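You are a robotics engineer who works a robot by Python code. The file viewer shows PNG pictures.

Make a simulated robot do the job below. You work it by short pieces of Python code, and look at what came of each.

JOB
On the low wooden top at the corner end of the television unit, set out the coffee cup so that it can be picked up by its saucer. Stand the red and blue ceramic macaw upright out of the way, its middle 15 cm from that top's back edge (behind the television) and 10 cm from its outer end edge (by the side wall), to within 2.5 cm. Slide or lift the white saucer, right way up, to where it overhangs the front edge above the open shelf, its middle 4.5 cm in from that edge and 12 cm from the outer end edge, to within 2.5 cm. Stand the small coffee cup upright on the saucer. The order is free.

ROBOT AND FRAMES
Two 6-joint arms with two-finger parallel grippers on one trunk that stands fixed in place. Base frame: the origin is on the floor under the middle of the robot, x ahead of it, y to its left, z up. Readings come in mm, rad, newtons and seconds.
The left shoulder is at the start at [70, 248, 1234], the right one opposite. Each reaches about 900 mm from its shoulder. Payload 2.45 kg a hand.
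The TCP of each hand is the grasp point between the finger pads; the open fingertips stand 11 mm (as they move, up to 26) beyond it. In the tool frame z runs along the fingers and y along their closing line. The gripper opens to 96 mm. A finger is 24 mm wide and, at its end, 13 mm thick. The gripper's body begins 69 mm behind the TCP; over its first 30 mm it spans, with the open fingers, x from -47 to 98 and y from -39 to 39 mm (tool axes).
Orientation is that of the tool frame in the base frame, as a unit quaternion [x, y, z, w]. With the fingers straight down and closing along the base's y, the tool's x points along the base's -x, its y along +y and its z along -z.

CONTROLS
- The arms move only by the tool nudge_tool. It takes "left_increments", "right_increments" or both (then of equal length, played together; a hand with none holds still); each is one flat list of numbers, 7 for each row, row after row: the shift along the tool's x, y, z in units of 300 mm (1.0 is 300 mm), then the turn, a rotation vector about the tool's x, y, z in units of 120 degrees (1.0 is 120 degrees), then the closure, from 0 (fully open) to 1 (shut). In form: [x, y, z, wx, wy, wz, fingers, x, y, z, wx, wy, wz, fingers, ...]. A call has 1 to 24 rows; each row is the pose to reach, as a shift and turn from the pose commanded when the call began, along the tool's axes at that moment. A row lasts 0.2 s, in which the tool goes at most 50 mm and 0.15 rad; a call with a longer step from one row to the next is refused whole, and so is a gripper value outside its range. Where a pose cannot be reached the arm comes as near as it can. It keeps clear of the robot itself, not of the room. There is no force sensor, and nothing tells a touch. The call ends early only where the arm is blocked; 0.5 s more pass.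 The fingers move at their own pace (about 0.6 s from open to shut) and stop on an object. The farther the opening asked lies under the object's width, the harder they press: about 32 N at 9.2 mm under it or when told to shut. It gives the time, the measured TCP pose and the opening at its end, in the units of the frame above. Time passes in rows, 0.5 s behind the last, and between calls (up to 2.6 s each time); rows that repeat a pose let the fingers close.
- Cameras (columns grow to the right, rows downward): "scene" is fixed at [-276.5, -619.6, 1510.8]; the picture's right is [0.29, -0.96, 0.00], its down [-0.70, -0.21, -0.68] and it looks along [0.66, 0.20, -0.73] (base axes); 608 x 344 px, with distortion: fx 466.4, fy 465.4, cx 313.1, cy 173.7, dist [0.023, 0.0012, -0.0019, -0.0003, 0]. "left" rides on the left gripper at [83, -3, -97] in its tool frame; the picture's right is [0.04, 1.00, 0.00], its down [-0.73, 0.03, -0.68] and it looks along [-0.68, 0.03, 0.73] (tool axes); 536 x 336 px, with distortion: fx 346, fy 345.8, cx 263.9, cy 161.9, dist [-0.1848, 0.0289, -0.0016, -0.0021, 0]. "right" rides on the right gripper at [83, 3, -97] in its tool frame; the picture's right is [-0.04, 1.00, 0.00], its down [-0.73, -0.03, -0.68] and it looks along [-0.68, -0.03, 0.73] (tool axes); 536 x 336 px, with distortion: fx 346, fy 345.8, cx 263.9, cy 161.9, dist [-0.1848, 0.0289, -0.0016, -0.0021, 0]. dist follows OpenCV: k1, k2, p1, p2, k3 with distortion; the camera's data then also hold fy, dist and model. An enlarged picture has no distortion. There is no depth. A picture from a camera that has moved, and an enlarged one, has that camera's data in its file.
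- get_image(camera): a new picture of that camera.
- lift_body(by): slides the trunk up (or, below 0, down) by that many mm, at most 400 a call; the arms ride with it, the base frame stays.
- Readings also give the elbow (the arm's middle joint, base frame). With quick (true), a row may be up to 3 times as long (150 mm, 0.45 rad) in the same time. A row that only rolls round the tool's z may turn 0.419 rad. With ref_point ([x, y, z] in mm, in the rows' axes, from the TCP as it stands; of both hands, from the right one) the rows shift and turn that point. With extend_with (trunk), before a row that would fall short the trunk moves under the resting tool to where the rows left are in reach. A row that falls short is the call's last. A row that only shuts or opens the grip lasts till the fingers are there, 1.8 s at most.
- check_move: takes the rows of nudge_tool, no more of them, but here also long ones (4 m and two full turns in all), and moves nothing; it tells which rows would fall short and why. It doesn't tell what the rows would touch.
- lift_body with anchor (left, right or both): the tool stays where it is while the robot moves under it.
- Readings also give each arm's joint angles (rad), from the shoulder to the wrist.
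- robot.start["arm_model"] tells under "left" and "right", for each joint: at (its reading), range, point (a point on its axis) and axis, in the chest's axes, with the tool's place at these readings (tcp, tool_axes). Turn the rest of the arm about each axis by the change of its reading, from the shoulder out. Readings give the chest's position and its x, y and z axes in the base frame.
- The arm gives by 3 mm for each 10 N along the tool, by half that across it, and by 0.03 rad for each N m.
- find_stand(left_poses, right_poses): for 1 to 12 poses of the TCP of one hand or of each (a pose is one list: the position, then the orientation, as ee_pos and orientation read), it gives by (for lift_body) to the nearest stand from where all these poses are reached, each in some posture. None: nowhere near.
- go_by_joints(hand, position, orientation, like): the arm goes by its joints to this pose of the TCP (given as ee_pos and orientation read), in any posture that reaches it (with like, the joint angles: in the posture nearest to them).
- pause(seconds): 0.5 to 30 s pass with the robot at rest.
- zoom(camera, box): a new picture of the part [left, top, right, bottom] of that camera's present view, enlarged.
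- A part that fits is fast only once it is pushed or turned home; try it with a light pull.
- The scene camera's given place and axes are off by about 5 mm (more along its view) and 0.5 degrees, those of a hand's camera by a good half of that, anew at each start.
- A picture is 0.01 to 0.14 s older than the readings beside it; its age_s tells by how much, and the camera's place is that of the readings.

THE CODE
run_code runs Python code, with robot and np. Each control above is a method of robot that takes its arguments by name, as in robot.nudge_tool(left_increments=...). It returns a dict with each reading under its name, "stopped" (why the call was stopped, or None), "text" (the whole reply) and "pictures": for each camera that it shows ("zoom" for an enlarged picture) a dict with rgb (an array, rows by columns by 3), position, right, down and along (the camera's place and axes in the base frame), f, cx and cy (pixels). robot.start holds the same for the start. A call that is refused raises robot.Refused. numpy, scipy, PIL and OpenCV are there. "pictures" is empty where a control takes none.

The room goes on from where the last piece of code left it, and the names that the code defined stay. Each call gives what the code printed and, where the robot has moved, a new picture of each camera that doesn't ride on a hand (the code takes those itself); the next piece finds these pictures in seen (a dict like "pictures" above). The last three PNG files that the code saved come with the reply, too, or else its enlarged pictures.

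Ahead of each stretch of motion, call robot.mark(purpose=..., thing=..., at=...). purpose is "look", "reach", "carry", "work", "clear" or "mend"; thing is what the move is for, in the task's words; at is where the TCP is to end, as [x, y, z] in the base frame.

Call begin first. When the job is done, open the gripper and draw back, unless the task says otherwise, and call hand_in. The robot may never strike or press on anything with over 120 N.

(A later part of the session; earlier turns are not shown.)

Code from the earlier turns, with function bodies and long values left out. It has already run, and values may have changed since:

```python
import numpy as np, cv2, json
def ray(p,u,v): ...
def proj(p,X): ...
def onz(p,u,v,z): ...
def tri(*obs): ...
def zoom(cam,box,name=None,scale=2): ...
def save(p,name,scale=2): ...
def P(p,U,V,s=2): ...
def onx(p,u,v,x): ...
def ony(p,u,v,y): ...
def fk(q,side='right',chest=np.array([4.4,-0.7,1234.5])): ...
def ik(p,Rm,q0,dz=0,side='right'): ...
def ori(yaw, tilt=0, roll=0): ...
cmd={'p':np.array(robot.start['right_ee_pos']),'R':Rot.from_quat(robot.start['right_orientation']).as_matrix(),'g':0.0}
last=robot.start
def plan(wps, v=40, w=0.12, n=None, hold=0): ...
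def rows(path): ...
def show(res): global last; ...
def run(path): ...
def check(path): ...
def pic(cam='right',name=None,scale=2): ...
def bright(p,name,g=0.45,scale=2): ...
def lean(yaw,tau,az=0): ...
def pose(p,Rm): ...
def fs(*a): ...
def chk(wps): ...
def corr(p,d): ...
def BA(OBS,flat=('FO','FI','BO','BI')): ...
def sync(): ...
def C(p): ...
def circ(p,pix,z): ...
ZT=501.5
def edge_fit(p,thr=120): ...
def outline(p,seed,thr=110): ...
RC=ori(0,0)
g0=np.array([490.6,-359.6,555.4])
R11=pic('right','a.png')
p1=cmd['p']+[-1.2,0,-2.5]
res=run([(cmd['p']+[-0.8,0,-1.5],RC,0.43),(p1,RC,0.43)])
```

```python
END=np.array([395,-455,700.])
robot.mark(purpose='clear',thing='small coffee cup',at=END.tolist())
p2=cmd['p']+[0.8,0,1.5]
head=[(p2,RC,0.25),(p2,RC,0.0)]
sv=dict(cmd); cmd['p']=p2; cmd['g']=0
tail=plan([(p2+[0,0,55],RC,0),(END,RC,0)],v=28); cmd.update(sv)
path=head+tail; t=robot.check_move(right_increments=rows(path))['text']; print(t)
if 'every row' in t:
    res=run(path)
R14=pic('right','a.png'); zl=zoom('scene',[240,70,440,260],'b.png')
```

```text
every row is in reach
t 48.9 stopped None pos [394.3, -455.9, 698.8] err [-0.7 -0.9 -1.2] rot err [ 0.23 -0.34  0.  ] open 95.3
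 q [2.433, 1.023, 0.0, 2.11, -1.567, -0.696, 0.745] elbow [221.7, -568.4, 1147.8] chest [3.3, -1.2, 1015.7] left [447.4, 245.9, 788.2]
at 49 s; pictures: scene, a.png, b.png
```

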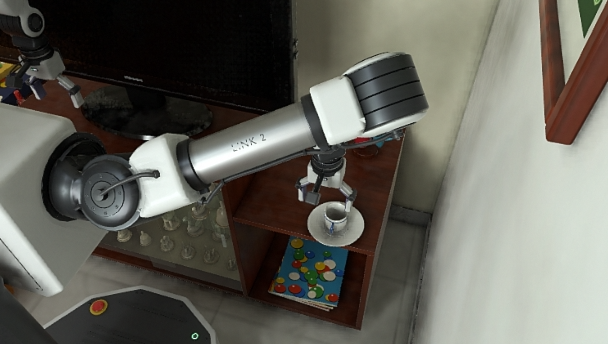

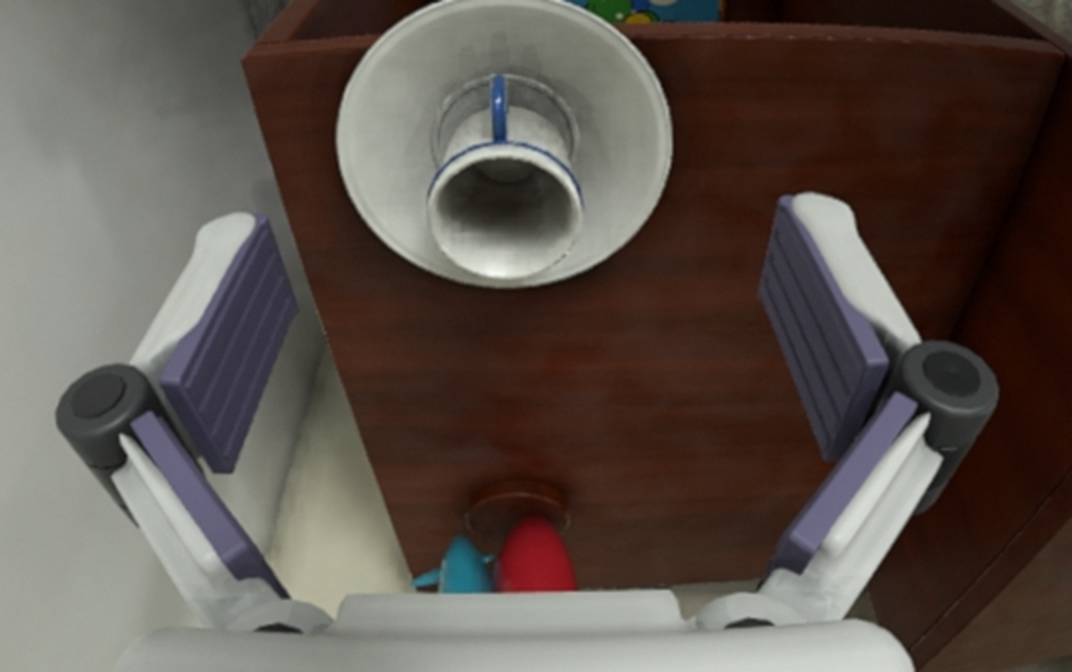

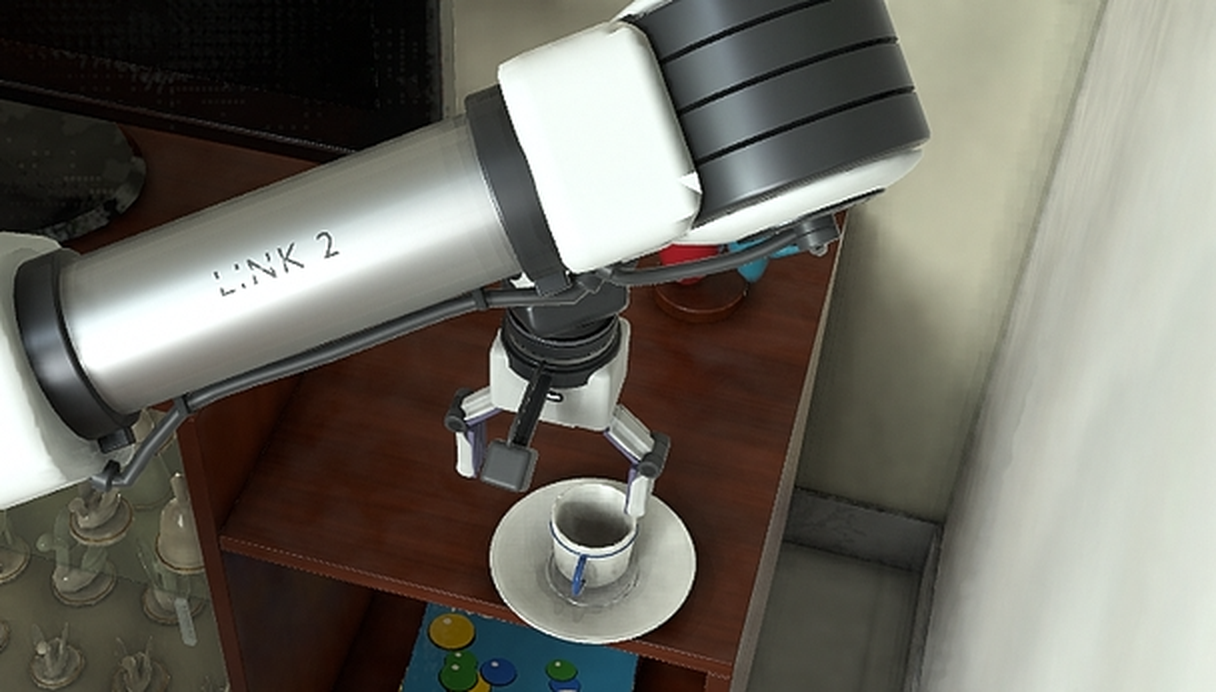

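```python
FO=onz(*P(C(R14),244,62),ZT); fe=onz(*P(C(R14),720,37),ZT); be=onz(*P(C(R14),630,587),ZT); oe=onz(*P(C(R14),400,570),ZT)
sc,sr=circ(R14,[(336,140),(360,65),(420,13),(610,23),(655,75),(673,140),(650,215),(590,267),(505,289),(420,268),(360,212)],523.5)
cc,cr=circ(R14,[(428,213),(445,172),(505,151),(562,170),(583,213),(565,255),(505,278),(448,256)],566)
mc,mr=circ(R14,[(466,520),(478,503),(518,493),(555,501),(570,519)],513)
print('FO',FO,'front',fe,'back',be,'outer',oe)
print('saucer',sc,sr,'from front',sc[0]-FO[0],'from outer',sc[1]-FO[1]); print('cup',cc,cr,'off saucer middle',cc-sc)
print('macaw base',mc,mr,'from back',be[0]-mc[0],'from outer',mc[1]-oe[1])
```

```text
FO [ 423.3 -581.8  501.5] front [ 423.08 -371.42  501.5 ] back [ 938.07 -380.31  501.5 ] outer [ 892.72 -592.83  501.5 ]
saucer [ 469.   -467.15] 74.33528839395728 from front 45.70228887020858 from outer 114.64413632193123
cup [ 471.07 -466.02] 30.701434878802612 off saucer middle [2.07 1.14]
macaw base [ 789.36 -478.81] 40.46619693253504 from back 148.71177636252696 from outer 114.0194040406642
at 49 s; pictures: none, as the robot has not moved
```

Request:
hand_in()

```text
Handed in.
```

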